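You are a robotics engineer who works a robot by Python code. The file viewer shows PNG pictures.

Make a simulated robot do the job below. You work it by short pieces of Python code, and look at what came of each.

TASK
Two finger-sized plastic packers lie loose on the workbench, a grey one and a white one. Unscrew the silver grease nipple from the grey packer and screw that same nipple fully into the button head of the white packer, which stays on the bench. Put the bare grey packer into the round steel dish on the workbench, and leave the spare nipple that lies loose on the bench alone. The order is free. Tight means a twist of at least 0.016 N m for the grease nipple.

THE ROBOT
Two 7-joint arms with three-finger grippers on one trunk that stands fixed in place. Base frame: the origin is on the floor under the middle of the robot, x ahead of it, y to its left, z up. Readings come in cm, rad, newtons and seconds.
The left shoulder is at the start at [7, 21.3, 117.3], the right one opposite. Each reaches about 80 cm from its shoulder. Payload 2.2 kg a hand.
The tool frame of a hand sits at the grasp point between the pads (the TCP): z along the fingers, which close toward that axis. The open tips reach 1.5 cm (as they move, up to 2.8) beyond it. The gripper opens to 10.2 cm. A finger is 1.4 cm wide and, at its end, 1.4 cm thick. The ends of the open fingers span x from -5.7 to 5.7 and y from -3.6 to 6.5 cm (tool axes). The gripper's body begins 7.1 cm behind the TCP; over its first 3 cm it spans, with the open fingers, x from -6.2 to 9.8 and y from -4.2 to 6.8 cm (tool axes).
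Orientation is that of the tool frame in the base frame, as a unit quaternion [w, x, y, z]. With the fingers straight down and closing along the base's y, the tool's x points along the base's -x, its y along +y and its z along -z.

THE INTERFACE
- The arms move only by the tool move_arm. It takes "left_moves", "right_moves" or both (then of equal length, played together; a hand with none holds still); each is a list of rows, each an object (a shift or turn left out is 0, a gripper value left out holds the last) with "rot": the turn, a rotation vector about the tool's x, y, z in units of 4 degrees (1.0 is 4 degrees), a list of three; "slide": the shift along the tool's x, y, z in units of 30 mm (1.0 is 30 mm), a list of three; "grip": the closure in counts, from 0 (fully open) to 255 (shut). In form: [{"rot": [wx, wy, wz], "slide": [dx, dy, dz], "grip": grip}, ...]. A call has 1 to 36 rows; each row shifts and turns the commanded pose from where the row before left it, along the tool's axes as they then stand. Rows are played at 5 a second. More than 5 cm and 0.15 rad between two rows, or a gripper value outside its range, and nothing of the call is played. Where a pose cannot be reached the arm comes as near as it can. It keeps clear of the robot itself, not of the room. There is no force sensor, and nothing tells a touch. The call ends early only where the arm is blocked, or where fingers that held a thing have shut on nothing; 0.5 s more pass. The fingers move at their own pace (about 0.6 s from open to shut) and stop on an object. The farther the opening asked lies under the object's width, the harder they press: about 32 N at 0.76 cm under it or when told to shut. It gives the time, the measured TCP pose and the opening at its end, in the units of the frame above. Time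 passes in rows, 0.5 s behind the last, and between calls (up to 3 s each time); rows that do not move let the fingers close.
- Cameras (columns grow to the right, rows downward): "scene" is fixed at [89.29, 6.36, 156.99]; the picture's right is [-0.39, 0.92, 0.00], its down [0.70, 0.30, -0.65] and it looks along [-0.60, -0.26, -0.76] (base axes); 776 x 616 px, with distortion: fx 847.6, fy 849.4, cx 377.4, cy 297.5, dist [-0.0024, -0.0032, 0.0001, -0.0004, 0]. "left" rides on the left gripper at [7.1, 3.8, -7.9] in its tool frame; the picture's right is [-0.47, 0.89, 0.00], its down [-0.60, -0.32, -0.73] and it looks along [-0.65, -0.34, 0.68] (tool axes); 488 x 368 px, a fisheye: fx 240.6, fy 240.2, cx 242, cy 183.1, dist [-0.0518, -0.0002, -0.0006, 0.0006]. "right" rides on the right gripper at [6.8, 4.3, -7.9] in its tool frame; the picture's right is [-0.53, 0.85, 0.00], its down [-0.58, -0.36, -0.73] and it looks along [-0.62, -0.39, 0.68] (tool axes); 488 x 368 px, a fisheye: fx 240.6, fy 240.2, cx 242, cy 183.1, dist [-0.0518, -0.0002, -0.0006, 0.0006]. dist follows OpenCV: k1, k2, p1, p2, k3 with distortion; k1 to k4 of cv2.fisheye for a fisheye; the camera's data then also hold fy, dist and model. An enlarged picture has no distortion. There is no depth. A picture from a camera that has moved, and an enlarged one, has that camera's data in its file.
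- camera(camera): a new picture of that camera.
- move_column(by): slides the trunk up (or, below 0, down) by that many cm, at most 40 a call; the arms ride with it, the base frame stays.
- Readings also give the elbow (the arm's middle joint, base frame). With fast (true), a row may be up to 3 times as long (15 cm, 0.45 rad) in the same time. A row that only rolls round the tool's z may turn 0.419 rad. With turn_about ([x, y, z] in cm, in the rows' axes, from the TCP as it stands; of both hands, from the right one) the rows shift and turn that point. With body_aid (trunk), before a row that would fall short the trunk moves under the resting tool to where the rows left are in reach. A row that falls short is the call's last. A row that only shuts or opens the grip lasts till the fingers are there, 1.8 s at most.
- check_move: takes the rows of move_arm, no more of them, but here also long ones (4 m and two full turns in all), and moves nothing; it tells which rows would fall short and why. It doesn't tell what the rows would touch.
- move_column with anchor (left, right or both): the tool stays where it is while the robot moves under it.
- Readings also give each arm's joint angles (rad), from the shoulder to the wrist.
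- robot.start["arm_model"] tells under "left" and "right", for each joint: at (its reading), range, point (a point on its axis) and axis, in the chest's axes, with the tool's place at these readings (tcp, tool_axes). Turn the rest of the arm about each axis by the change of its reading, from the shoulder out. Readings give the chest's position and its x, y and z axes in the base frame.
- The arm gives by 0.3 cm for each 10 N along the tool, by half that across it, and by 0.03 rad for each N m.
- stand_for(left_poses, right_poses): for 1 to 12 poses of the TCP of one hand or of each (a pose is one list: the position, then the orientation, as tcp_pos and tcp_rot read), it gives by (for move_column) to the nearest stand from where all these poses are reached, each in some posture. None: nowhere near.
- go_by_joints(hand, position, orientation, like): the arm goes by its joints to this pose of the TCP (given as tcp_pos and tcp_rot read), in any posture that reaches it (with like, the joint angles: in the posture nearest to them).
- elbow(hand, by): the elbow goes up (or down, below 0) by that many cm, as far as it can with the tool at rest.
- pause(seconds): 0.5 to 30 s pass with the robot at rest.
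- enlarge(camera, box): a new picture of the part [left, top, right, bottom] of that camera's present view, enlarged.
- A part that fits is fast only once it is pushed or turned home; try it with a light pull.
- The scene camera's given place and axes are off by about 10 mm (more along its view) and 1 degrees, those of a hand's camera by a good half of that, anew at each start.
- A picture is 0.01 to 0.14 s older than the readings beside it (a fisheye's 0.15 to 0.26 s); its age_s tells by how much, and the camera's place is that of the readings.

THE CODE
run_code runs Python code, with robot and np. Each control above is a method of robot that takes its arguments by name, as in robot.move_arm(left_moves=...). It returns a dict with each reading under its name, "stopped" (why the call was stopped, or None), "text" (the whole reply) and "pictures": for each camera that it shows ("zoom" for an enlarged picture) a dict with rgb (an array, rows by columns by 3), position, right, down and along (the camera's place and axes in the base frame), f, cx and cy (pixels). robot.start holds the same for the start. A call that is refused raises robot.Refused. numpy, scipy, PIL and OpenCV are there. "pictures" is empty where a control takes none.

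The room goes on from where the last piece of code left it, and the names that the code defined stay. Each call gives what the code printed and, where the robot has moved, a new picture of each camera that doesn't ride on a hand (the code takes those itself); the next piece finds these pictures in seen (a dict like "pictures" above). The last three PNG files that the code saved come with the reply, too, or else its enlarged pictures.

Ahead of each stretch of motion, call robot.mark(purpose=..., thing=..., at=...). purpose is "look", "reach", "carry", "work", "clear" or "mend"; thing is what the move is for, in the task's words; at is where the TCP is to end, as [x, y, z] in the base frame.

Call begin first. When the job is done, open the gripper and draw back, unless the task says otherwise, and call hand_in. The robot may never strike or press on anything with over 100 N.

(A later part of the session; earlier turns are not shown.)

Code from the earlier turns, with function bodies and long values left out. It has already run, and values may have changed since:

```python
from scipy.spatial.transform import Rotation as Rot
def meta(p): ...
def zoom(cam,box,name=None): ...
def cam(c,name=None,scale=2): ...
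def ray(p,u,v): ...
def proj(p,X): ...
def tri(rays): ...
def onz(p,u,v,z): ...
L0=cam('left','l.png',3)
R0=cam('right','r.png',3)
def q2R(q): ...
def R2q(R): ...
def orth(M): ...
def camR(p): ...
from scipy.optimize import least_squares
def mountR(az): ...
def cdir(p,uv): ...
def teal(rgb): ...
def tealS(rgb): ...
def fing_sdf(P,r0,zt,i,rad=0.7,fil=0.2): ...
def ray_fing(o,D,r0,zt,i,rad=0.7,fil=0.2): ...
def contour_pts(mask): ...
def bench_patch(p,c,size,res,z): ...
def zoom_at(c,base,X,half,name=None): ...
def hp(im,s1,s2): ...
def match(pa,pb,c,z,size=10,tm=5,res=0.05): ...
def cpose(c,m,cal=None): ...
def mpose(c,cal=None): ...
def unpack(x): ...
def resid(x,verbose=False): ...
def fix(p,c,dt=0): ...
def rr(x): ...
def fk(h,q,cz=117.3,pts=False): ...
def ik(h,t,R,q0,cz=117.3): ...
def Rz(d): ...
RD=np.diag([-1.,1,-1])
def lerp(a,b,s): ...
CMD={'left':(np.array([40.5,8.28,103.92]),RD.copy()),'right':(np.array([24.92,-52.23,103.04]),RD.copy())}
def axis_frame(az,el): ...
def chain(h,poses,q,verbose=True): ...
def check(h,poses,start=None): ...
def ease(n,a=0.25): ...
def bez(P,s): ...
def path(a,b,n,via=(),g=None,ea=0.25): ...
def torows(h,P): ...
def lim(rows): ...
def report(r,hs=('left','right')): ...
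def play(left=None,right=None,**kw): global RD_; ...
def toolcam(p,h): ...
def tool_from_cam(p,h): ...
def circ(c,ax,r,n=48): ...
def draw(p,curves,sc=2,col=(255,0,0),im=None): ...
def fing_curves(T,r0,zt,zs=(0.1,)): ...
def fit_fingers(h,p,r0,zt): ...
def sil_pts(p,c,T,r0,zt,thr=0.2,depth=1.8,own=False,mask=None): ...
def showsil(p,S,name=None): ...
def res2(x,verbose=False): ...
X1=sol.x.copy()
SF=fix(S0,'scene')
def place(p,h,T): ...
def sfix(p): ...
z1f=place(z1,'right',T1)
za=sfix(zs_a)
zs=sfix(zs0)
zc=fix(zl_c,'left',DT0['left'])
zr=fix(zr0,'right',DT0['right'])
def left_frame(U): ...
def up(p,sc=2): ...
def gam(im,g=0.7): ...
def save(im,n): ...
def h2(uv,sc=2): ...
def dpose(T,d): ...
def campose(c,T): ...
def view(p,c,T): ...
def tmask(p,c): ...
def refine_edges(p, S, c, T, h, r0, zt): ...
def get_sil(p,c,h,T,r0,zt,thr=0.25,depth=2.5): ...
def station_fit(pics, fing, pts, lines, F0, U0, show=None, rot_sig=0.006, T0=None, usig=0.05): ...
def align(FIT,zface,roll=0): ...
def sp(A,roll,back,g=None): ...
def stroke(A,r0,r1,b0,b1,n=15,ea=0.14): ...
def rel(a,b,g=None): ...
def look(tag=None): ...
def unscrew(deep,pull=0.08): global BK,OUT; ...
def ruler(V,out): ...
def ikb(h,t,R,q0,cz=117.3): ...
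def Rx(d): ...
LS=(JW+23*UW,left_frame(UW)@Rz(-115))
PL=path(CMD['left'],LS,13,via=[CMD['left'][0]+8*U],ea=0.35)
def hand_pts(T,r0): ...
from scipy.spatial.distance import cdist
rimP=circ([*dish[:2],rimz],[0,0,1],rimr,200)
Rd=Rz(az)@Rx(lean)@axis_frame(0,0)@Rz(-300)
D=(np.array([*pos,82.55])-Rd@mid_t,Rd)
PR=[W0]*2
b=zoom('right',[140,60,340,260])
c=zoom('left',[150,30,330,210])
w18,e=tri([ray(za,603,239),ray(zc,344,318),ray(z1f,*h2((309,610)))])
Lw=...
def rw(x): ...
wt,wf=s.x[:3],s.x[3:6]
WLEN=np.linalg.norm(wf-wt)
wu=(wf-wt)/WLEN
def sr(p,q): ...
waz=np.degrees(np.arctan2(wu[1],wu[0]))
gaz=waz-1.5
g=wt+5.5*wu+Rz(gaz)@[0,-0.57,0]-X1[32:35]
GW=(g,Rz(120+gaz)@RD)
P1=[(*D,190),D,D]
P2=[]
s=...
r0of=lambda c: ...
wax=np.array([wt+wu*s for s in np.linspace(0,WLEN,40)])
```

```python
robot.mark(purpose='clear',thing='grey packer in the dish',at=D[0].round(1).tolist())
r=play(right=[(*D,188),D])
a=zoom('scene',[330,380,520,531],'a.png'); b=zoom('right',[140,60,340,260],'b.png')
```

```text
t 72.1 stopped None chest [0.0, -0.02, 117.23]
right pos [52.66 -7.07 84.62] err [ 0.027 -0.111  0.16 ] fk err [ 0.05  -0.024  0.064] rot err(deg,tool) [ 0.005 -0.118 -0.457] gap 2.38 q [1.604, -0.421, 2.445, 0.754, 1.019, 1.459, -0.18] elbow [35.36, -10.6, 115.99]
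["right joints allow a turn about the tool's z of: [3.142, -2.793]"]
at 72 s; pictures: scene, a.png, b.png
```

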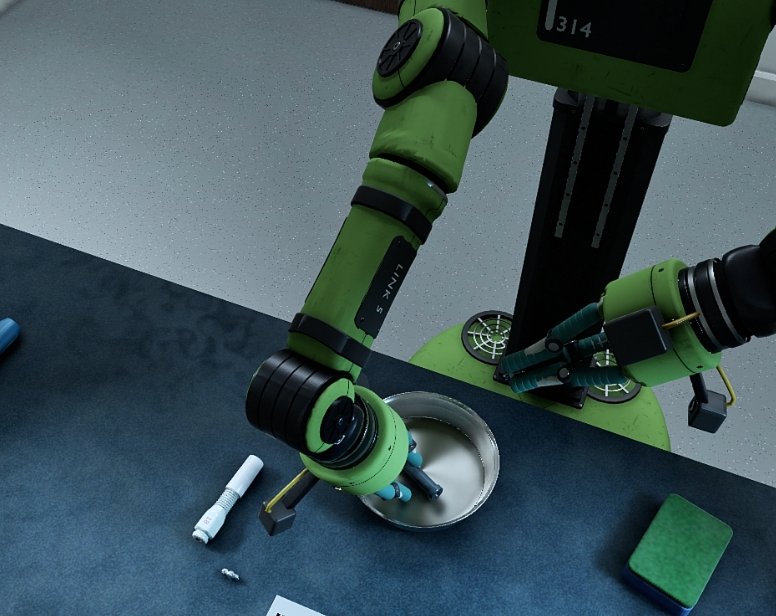

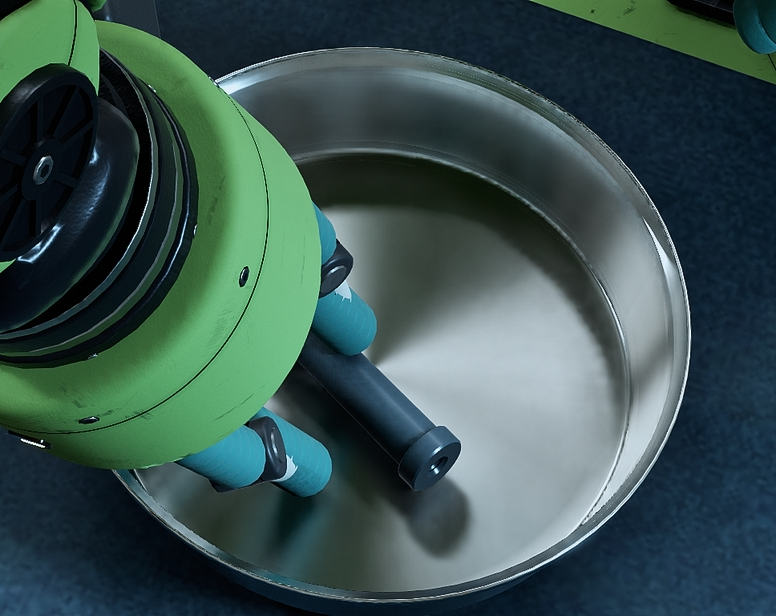

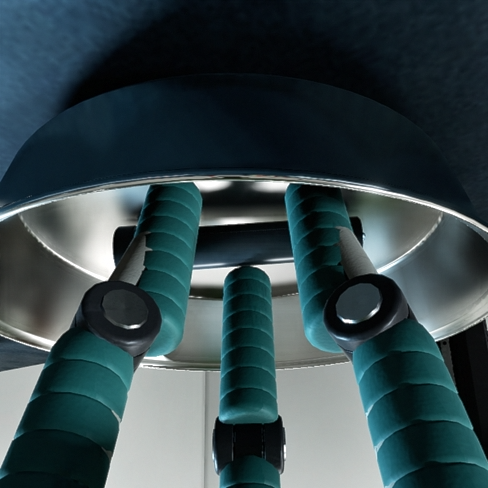

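```python
robot.mark(purpose='reach',thing='white packer',at=GW[0].round(1).tolist())
r=play(right=[(p[0],p[1],min(p[2],188)) for p in P2])
a=sfix(zoom('scene',[160,435,310,554])); b=zoom('right',[130,70,350,290])
TGW=dpose(GW,X1[32:38])
cur=[circ(wt,wu,.9),circ(wt+4.05*wu,wu,.9),circ(wf,wu,.78)]
save(draw(a,cur+fing_curves(TGW,3.3,2.7)),'a.png'); save(draw(place(b,'right',TGW),cur+fing_curves(TGW,3.3,2.7)),'b.png'); wb_R=b; wb_S=a
```

```text
t 76.5 stopped None chest [-0.0, 0.09, 117.14]
right pos [ 60.6  -21.8   82.85] err [ 0.053 -0.015  0.05 ] fk err [ 0.086 -0.11   0.277] rot err(deg,tool) [-0.19  -0.287 -0.182] gap 4.9 q [1.539, -0.342, 2.108, 0.846, 1.21, 1.154, 0.731] elbow [36.37, -13.53, 114.64]
["right joints allow a turn about the tool's z of: [2.269, -3.84]"]
at 77 s; pictures: scene, a.png, b.png
```

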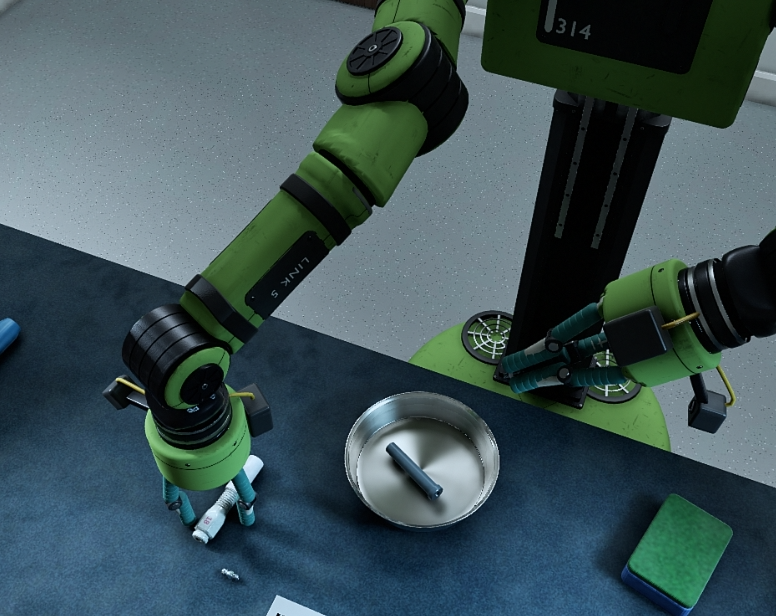

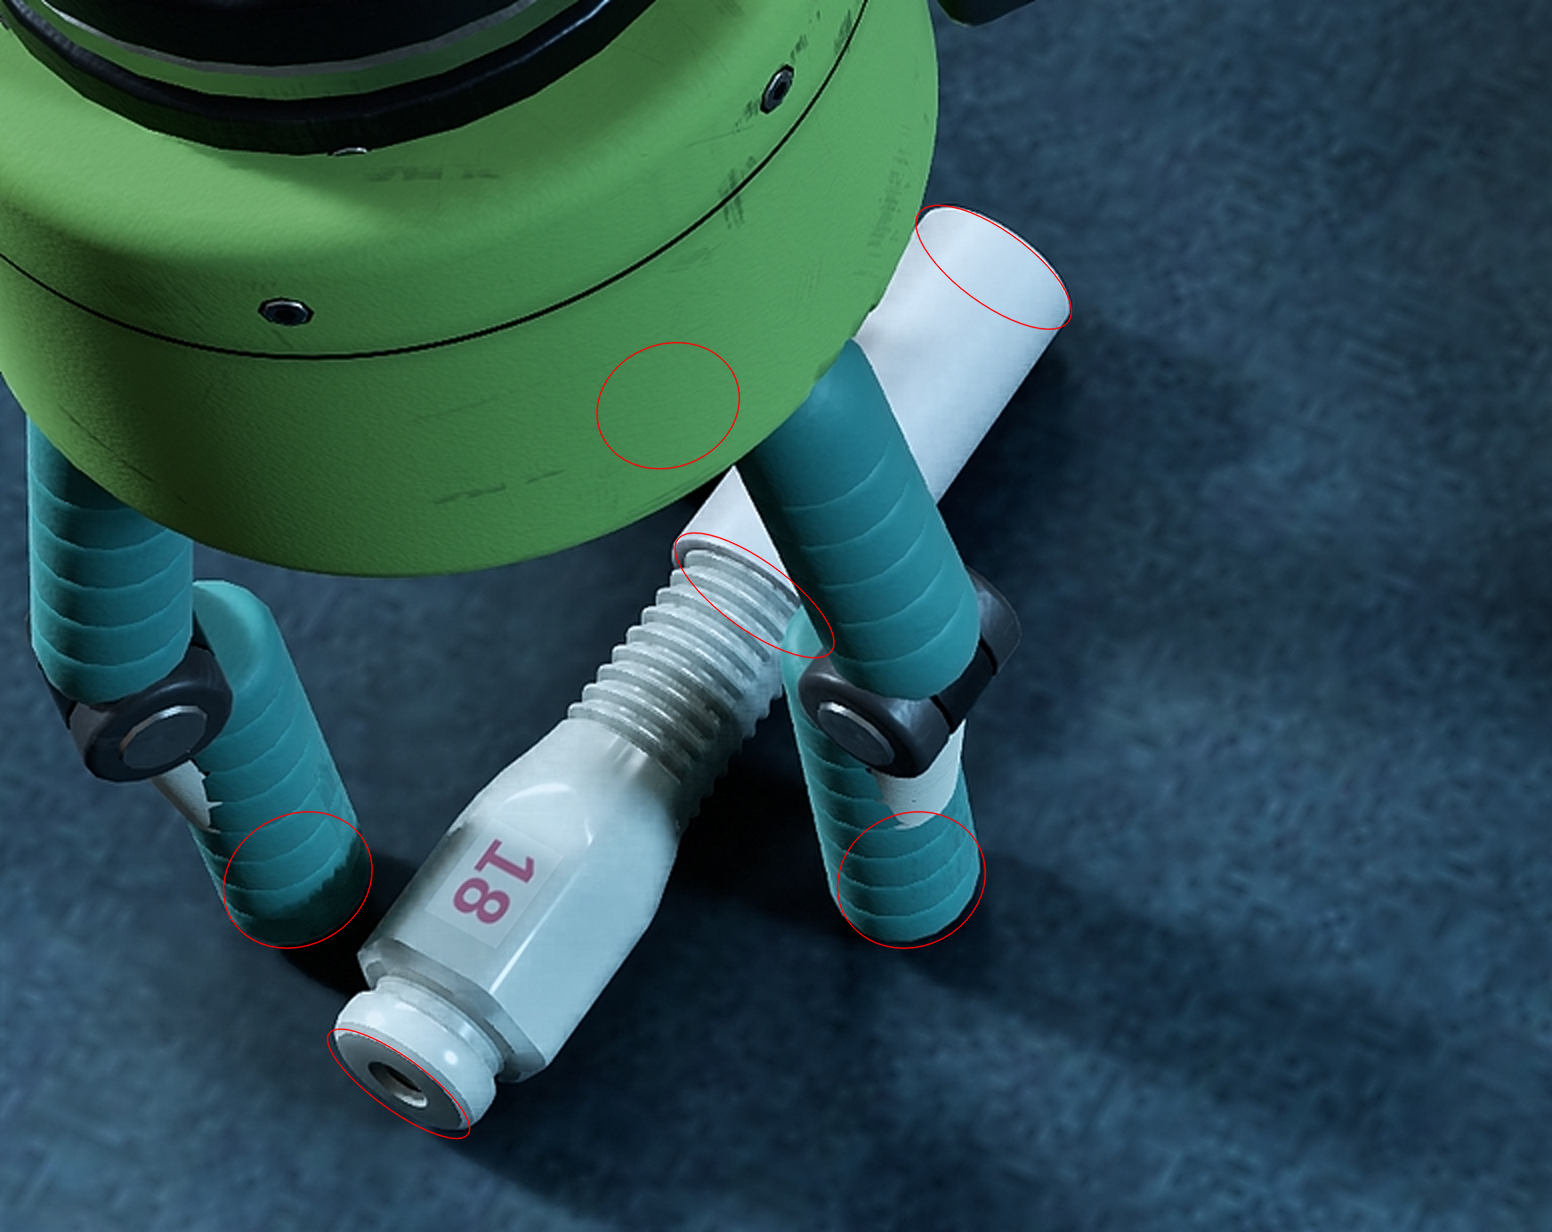

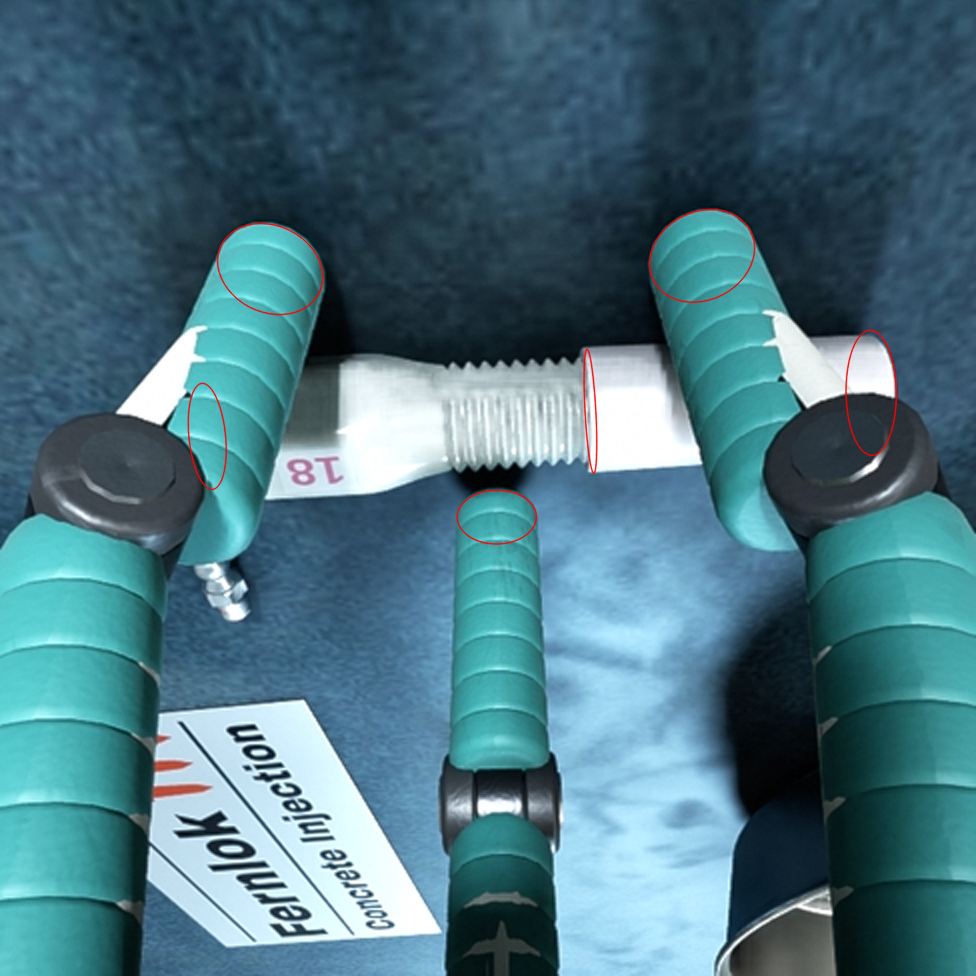

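```python
r=play(right=[(*GW,165),(*GW,192),(*GW,240)])
a=sfix(zoom('scene',[160,435,310,554])); b=zoom('right',[140,90,340,290])
save(draw(a,cur),'a.png'); save(draw(place(b,'right',TGW),cur),'b.png')
```

```text
t 78.0 stopped None chest [-0.0, 0.09, 117.14]
right pos [ 60.59 -21.77  82.81] err [0.043 0.015 0.01 ] fk err [ 0.063 -0.047  0.224] rot err(deg,tool) [-0.128  0.222 -0.34 ] gap 2.35 q [1.539, -0.349, 2.107, 0.853, 1.208, 1.147, 0.733] elbow [36.07, -13.09, 114.77]
["right joints allow a turn about the tool's z of: [2.269, -3.84]"]
at 78 s; pictures: scene, a.png, b.png
```

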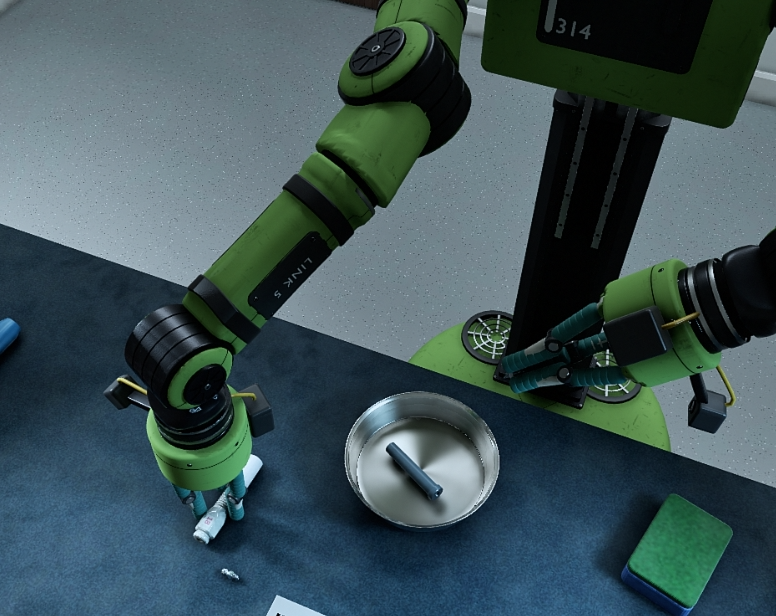

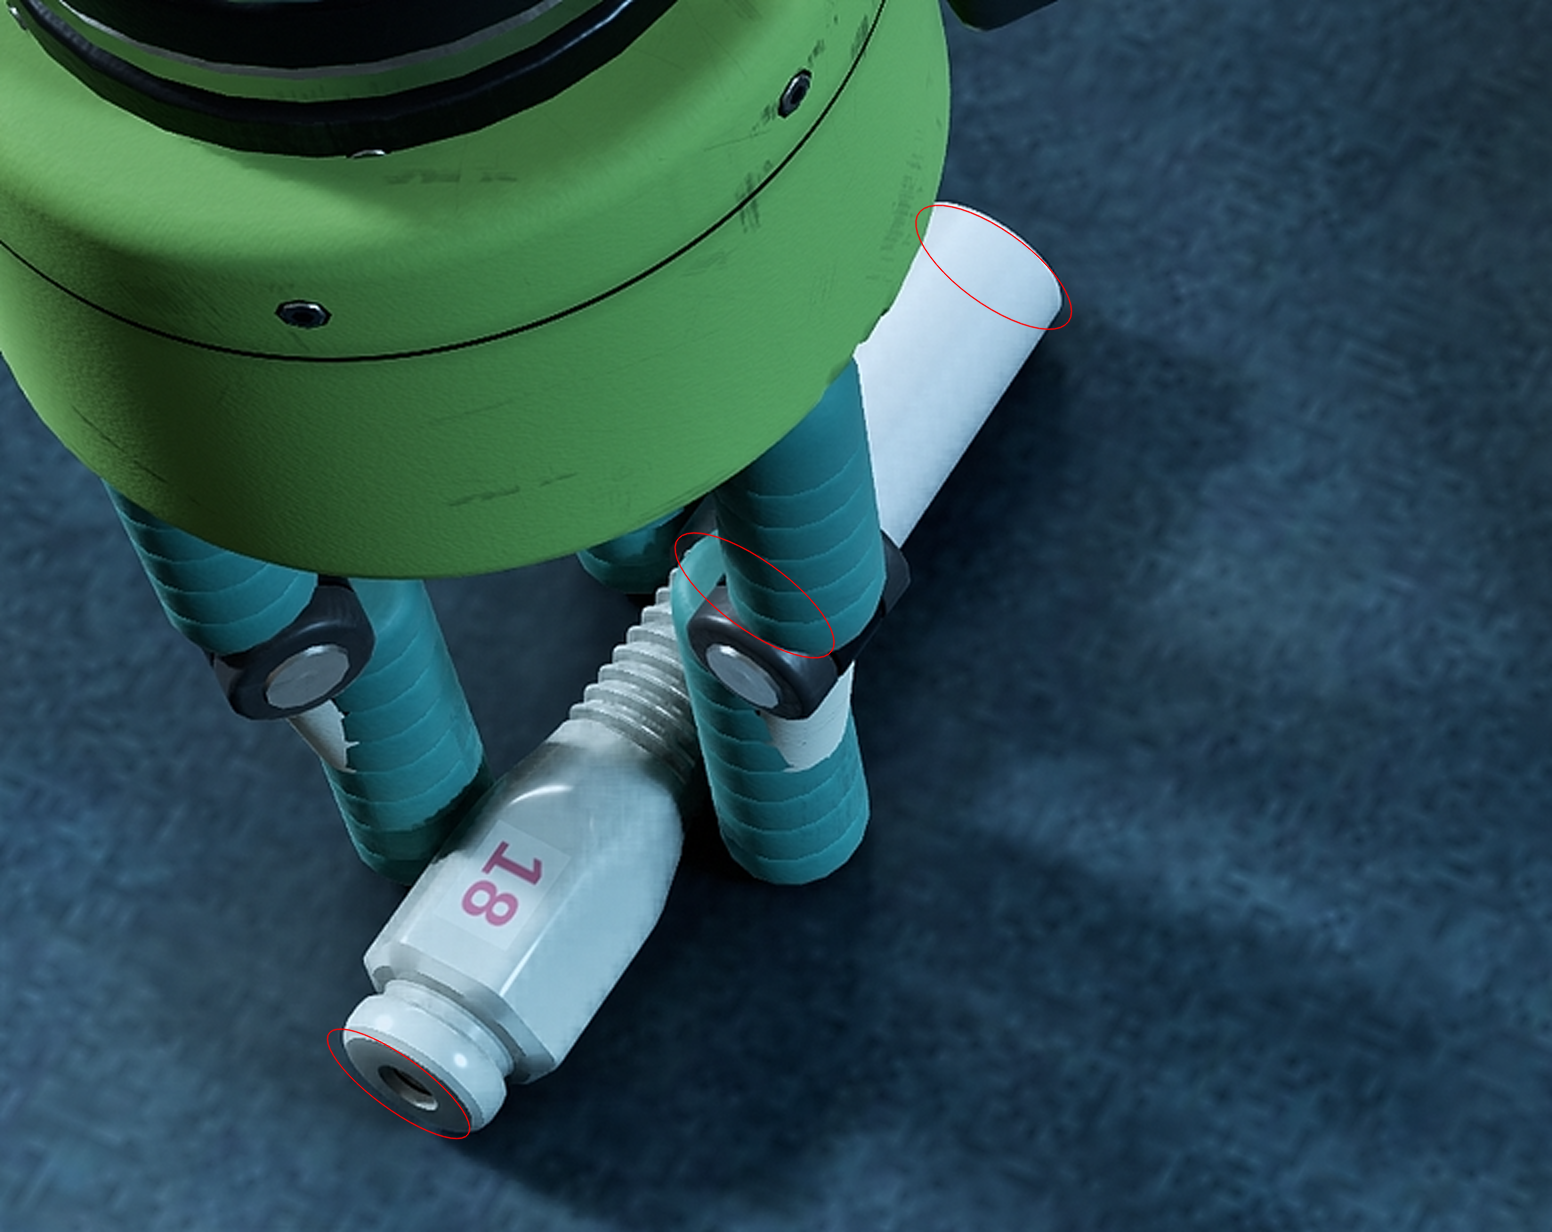

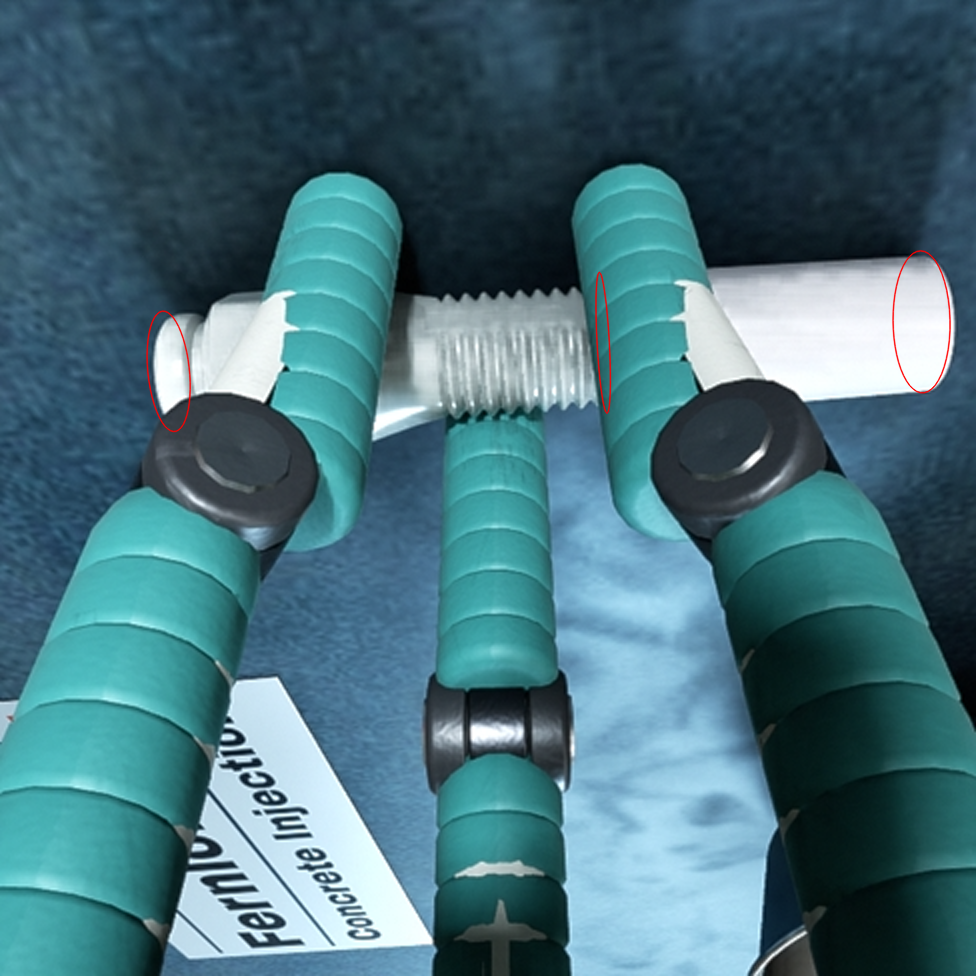

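```python
wt2=wt+[0,-0.08,0]-X1[32:35]; wf2=wf+[0,0.09,0]-X1[32:35]; wu2=(wf2-wt2)/np.linalg.norm(wf2-wt2)
waz2=np.degrees(np.arctan2(wu2[1],wu2[0])); Pv=wt2-[0,0,0.89]
def pivot(yaw,pitch):
    Q=Rz(waz2+yaw)@Rot.from_rotvec([0,-np.radians(pitch),0]).as_matrix()@Rz(-waz2)
    return Pv+Q@(GW[0]-Pv),Q@GW[1],Q
YAW=102-waz2; PIT=39
Qf=pivot(YAW,PIT)[2]; J=Pv+Qf@(wf2-Pv); U=Qf@wu2; print(J,U)
N=22
PR=[pivot(YAW*np.clip((s-0.05)/0.95,0,1),PIT*np.sin(s*np.pi/2))[:2] for s in ease(N,0.22)]
WL=(J+7.0*U,left_frame(U)@Rz(-105))
PL=path(CMD['left'],WL,N,ea=0.35)
chain('left',[WL],np.array(r['left_joint angles'])); chain('right',[PR[-1]],np.array(r['right_joint angles']))
print(lim(torows('right',PR)),lim(torows('left',PL)),robot.check_move(right_moves=torows('right',PR),left_moves=torows('left',PL))['text'])
print([round(float(cdist(hand_pts(p,2),hand_pts(l,1)).min()),1) for p,l in zip(PR,PL)])
print([round(float(hand_pts(p,2)[:,2].min()),1) for p in PR],[round(float(cdist(hand_pts(p,2),rimP).min()),1) for p in PR])
AW=(J+2.7*U,WL[1]); print('left sweep to rim',min(cdist(hand_pts(sp(AW,a,0),1.5),rimP).min() for a in range(0,360,10)),min(hand_pts(sp(AW,a,0),1.5)[:,2].min() for a in range(0,360,10)))
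print(robot.check_move(right_moves=[rel(CMD['right'],PR[-1])]+[{}]*5,left_moves=[{},rel(CMD['left'],AW)]+[{'rot':[0,0,75/4]}]*4)['text'])
```

```text
[ 53.717 -14.08   86.662] [-0.159  0.75   0.642]
left [52.601 -8.83  91.155] [ 1.389  0.402 -1.723  1.51  -1.371  0.506  2.808] elbow [ 35.313  30.511 111.659]
right [ 55.227 -18.366  85.565] [ 1.644 -0.092  2.478  0.953  1.337  1.471 -1.452] elbow [ 37.28  -20.313 117.251]
(np.float64(0.64), np.float64(0.129)) (np.float64(1.16), np.float64(0.012)) every row is in reach
[18.4, 18.1, 17.5, 16.8, 16.2, 15.7, 14.9, 14.0, 13.3, 12.6, 11.7, 10.9, 10.3, 9.8, 9.3, 9.1, 8.5, 7.6, 6.9, 6.4, 6.1, 6.0]
[80.0, 80.1, 80.2, 80.3, 80.5, 80.7, 80.8, 81.0, 81.1, 81.3, 81.4, 81.5, 81.6, 81.7, 81.7, 81.8, 81.8, 81.8, 81.9, 81.9, 81.9, 81.9] [7.8, 7.7, 7.6, 7.4, 7.2, 7.2, 6.8, 6.4, 6.0, 5.8, 5.6, 5.1, 4.7, 4.4, 4.2, 4.1, 4.1, 4.1, 4.1, 3.9, 3.8, 3.7]
left sweep to rim 1.0376229859878237 84.25866273862671
every row is in reach
at 78 s; pictures: scene
```

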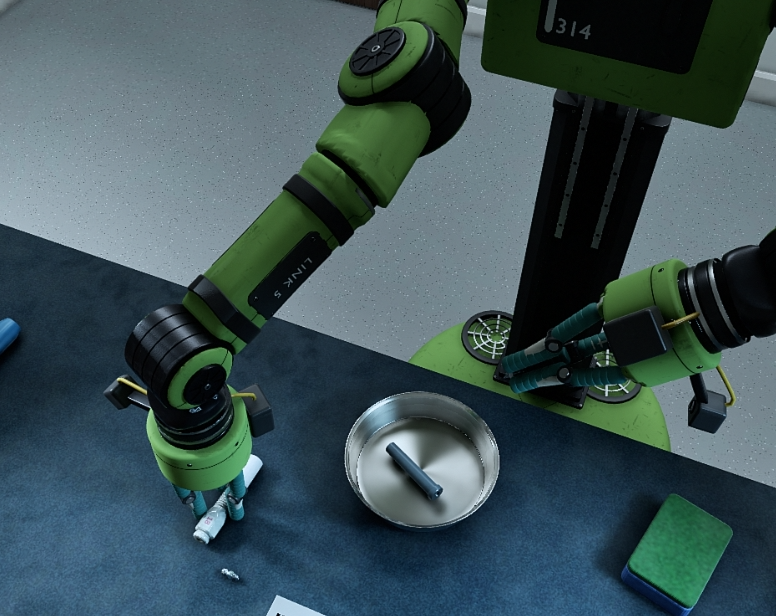

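```python
PIT=42
Qf=pivot(YAW,PIT)[2]; J=Pv+Qf@(wf2-Pv); U=Qf@wu2; print(J,U)
PR=[pivot(YAW*np.clip((s-0.05)/0.95,0,1),PIT*np.sin(s*np.pi/2))[:2] for s in ease(N,0.22)]
WL=(J+6.5*U,left_frame(U)@Rz(-105)); PL=path(CMD['left'],WL,N,ea=0.35)
AW=(J+2.7*U,WL[1]); print('left sweep to rim',min(cdist(hand_pts(sp(AW,a,0),1.5),rimP).min() for a in range(0,360,10)))
c=robot.check_move(right_moves=torows('right',PR),left_moves=torows('left',PL))['text']; print(c)
assert c.startswith('every row')
robot.mark(purpose='carry',thing='white packer: tip its button head up toward the grease nipple',at=PR[-1][0].round(1).tolist())
r=play(left=PL,right=PR); PIV=PR
Rb=place(R0,'right',CMD['right']); Lb=place(L0,'left',CMD['left'])
zS=sfix(zoom_at('scene',SF,J-0.5*U,65)); zR=zoom('right',[60,90,260,290]); zL=zoom('left',[165,50,315,200]); zR2=zoom('right',[140,90,350,300])
save(gam(up(zS)),'a.png');save(np.hstack([gam(up(zR)),gam(up(zR2))]),'b.png');save(gam(up(zL)),'c.png')
```

```text
[ 53.794 -14.442  87.011] [-0.152  0.716  0.681]
left sweep to rim 1.9605350643017483
every row is in reach
t 82.9 stopped None chest [-0.01, 0.12, 117.27]
left pos [52.75 -9.47 91.6 ] err [-0.055  0.317  0.162] fk err [-0.077  0.274  0.066] rot err(deg,tool) [-0.024 -0.357 -0.148] gap 0.37 q [1.44, 0.36, -1.759, 1.489, -1.377, 0.534, 2.861] elbow [35.95, 29.16, 112.84]
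right pos [ 55.42 -18.79  85.66] err [ 0.129 -0.124 -0.02 ] fk err [ 0.103 -0.028  0.135] rot err(deg,tool) [-0.148 -0.399  0.216] gap 2.35 q [1.536, -0.126, 2.232, 0.876, 1.581, 1.641, -1.443] elbow [37.42, -19.77, 114.47]
["left joints allow a turn about the tool's z of: [5.76, -0.175]", "right joints allow a turn about the tool's z of: [4.363, -1.571]"]
at 83 s; pictures: scene, a.png, b.png, c.png
```

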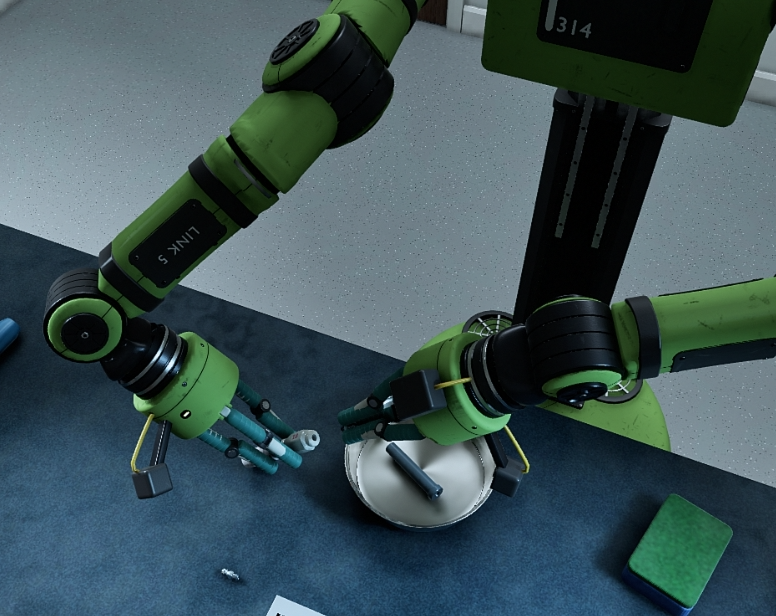

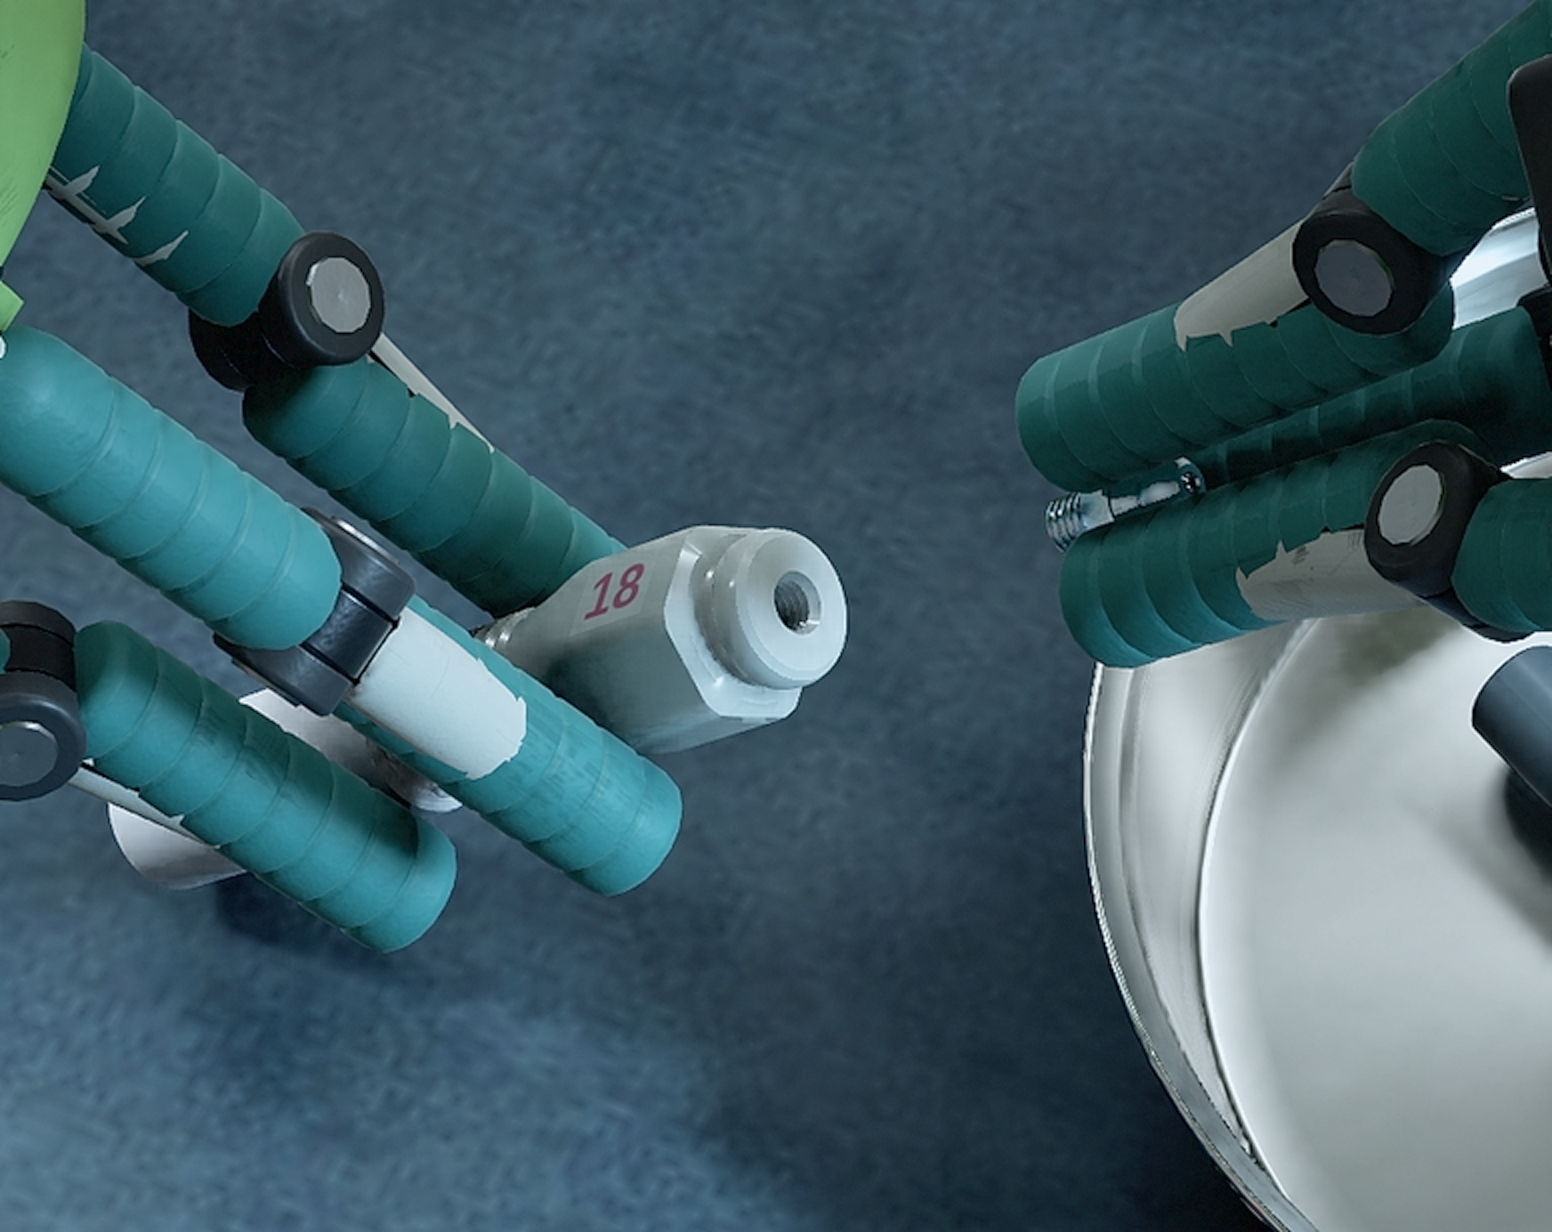

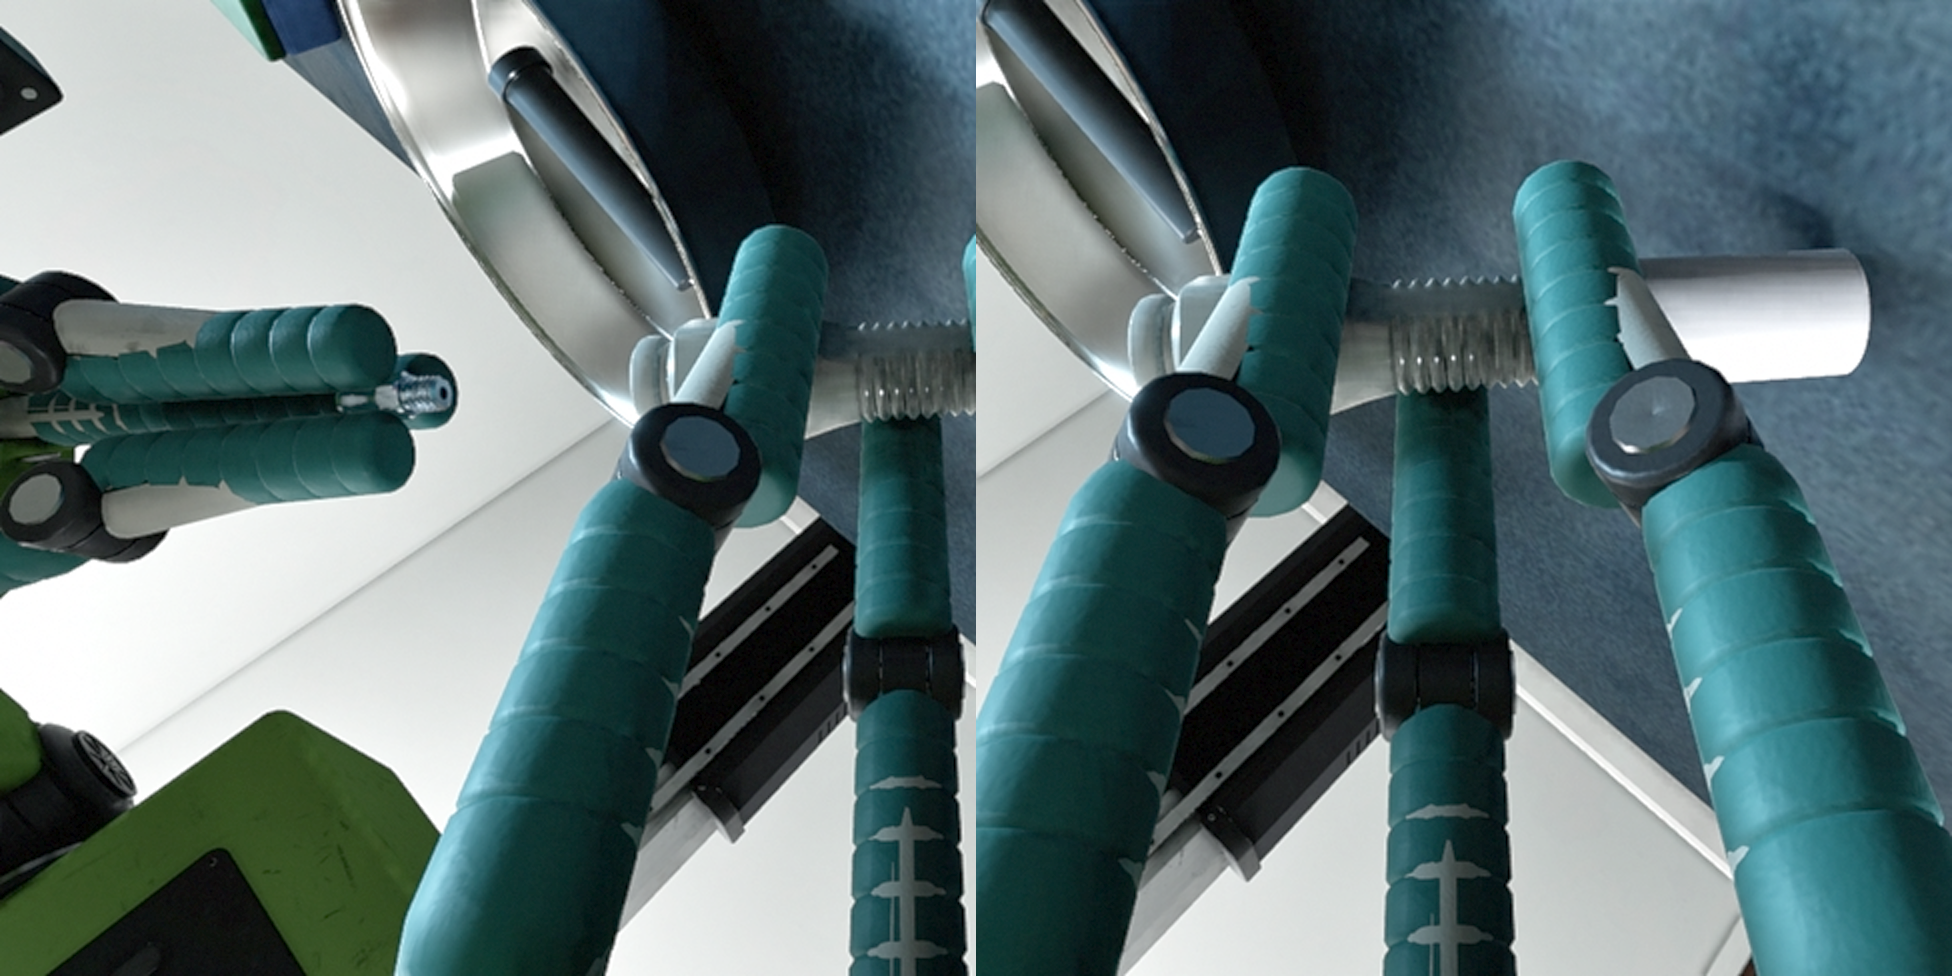

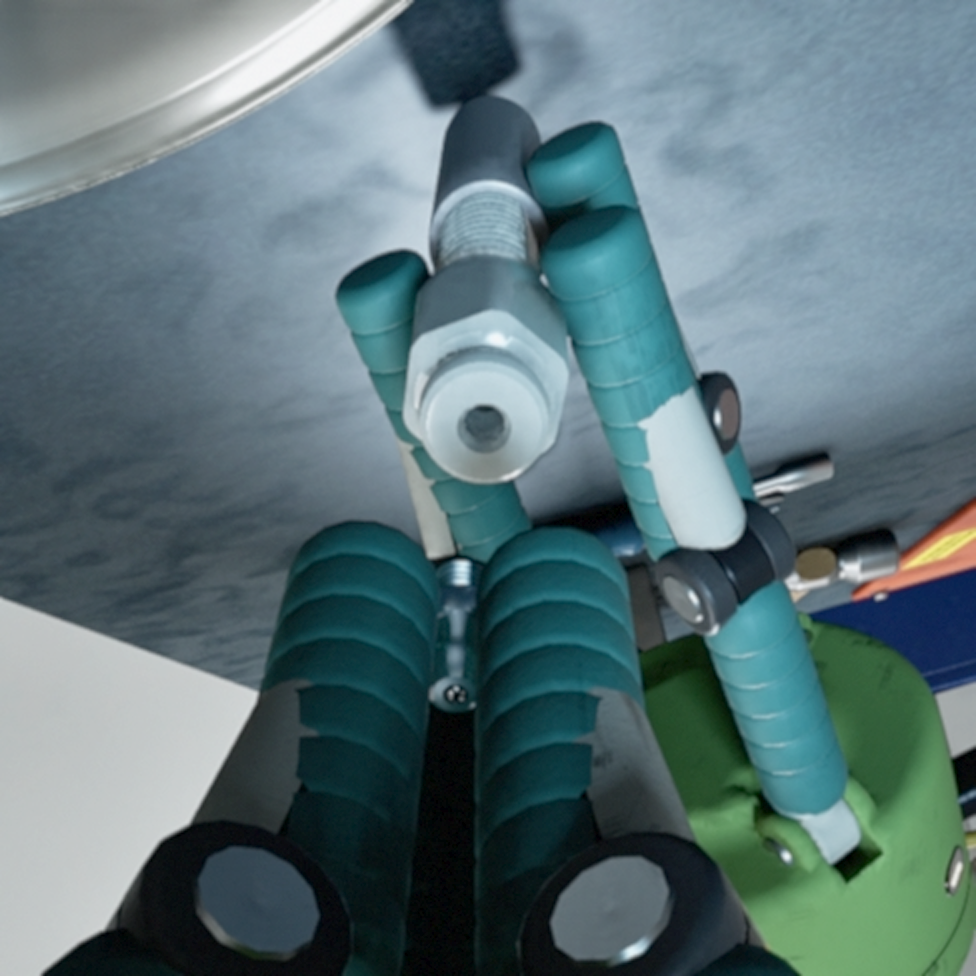

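```python
nS=sfix(zoom_at('scene',SF,J+2.1*U,28)); nR=zoom_at('right',Rb,J+1.6*U,45); nL=zoom_at('left',Lb,J-2.0*U,36)
save(gam(up(nS),.8),'a.png');save(gam(up(nR),.8),'b.png');save(gam(up(nL),.8),'c.png')
```

```text
at 83 s; pictures: a.png, b.png, c.png
```

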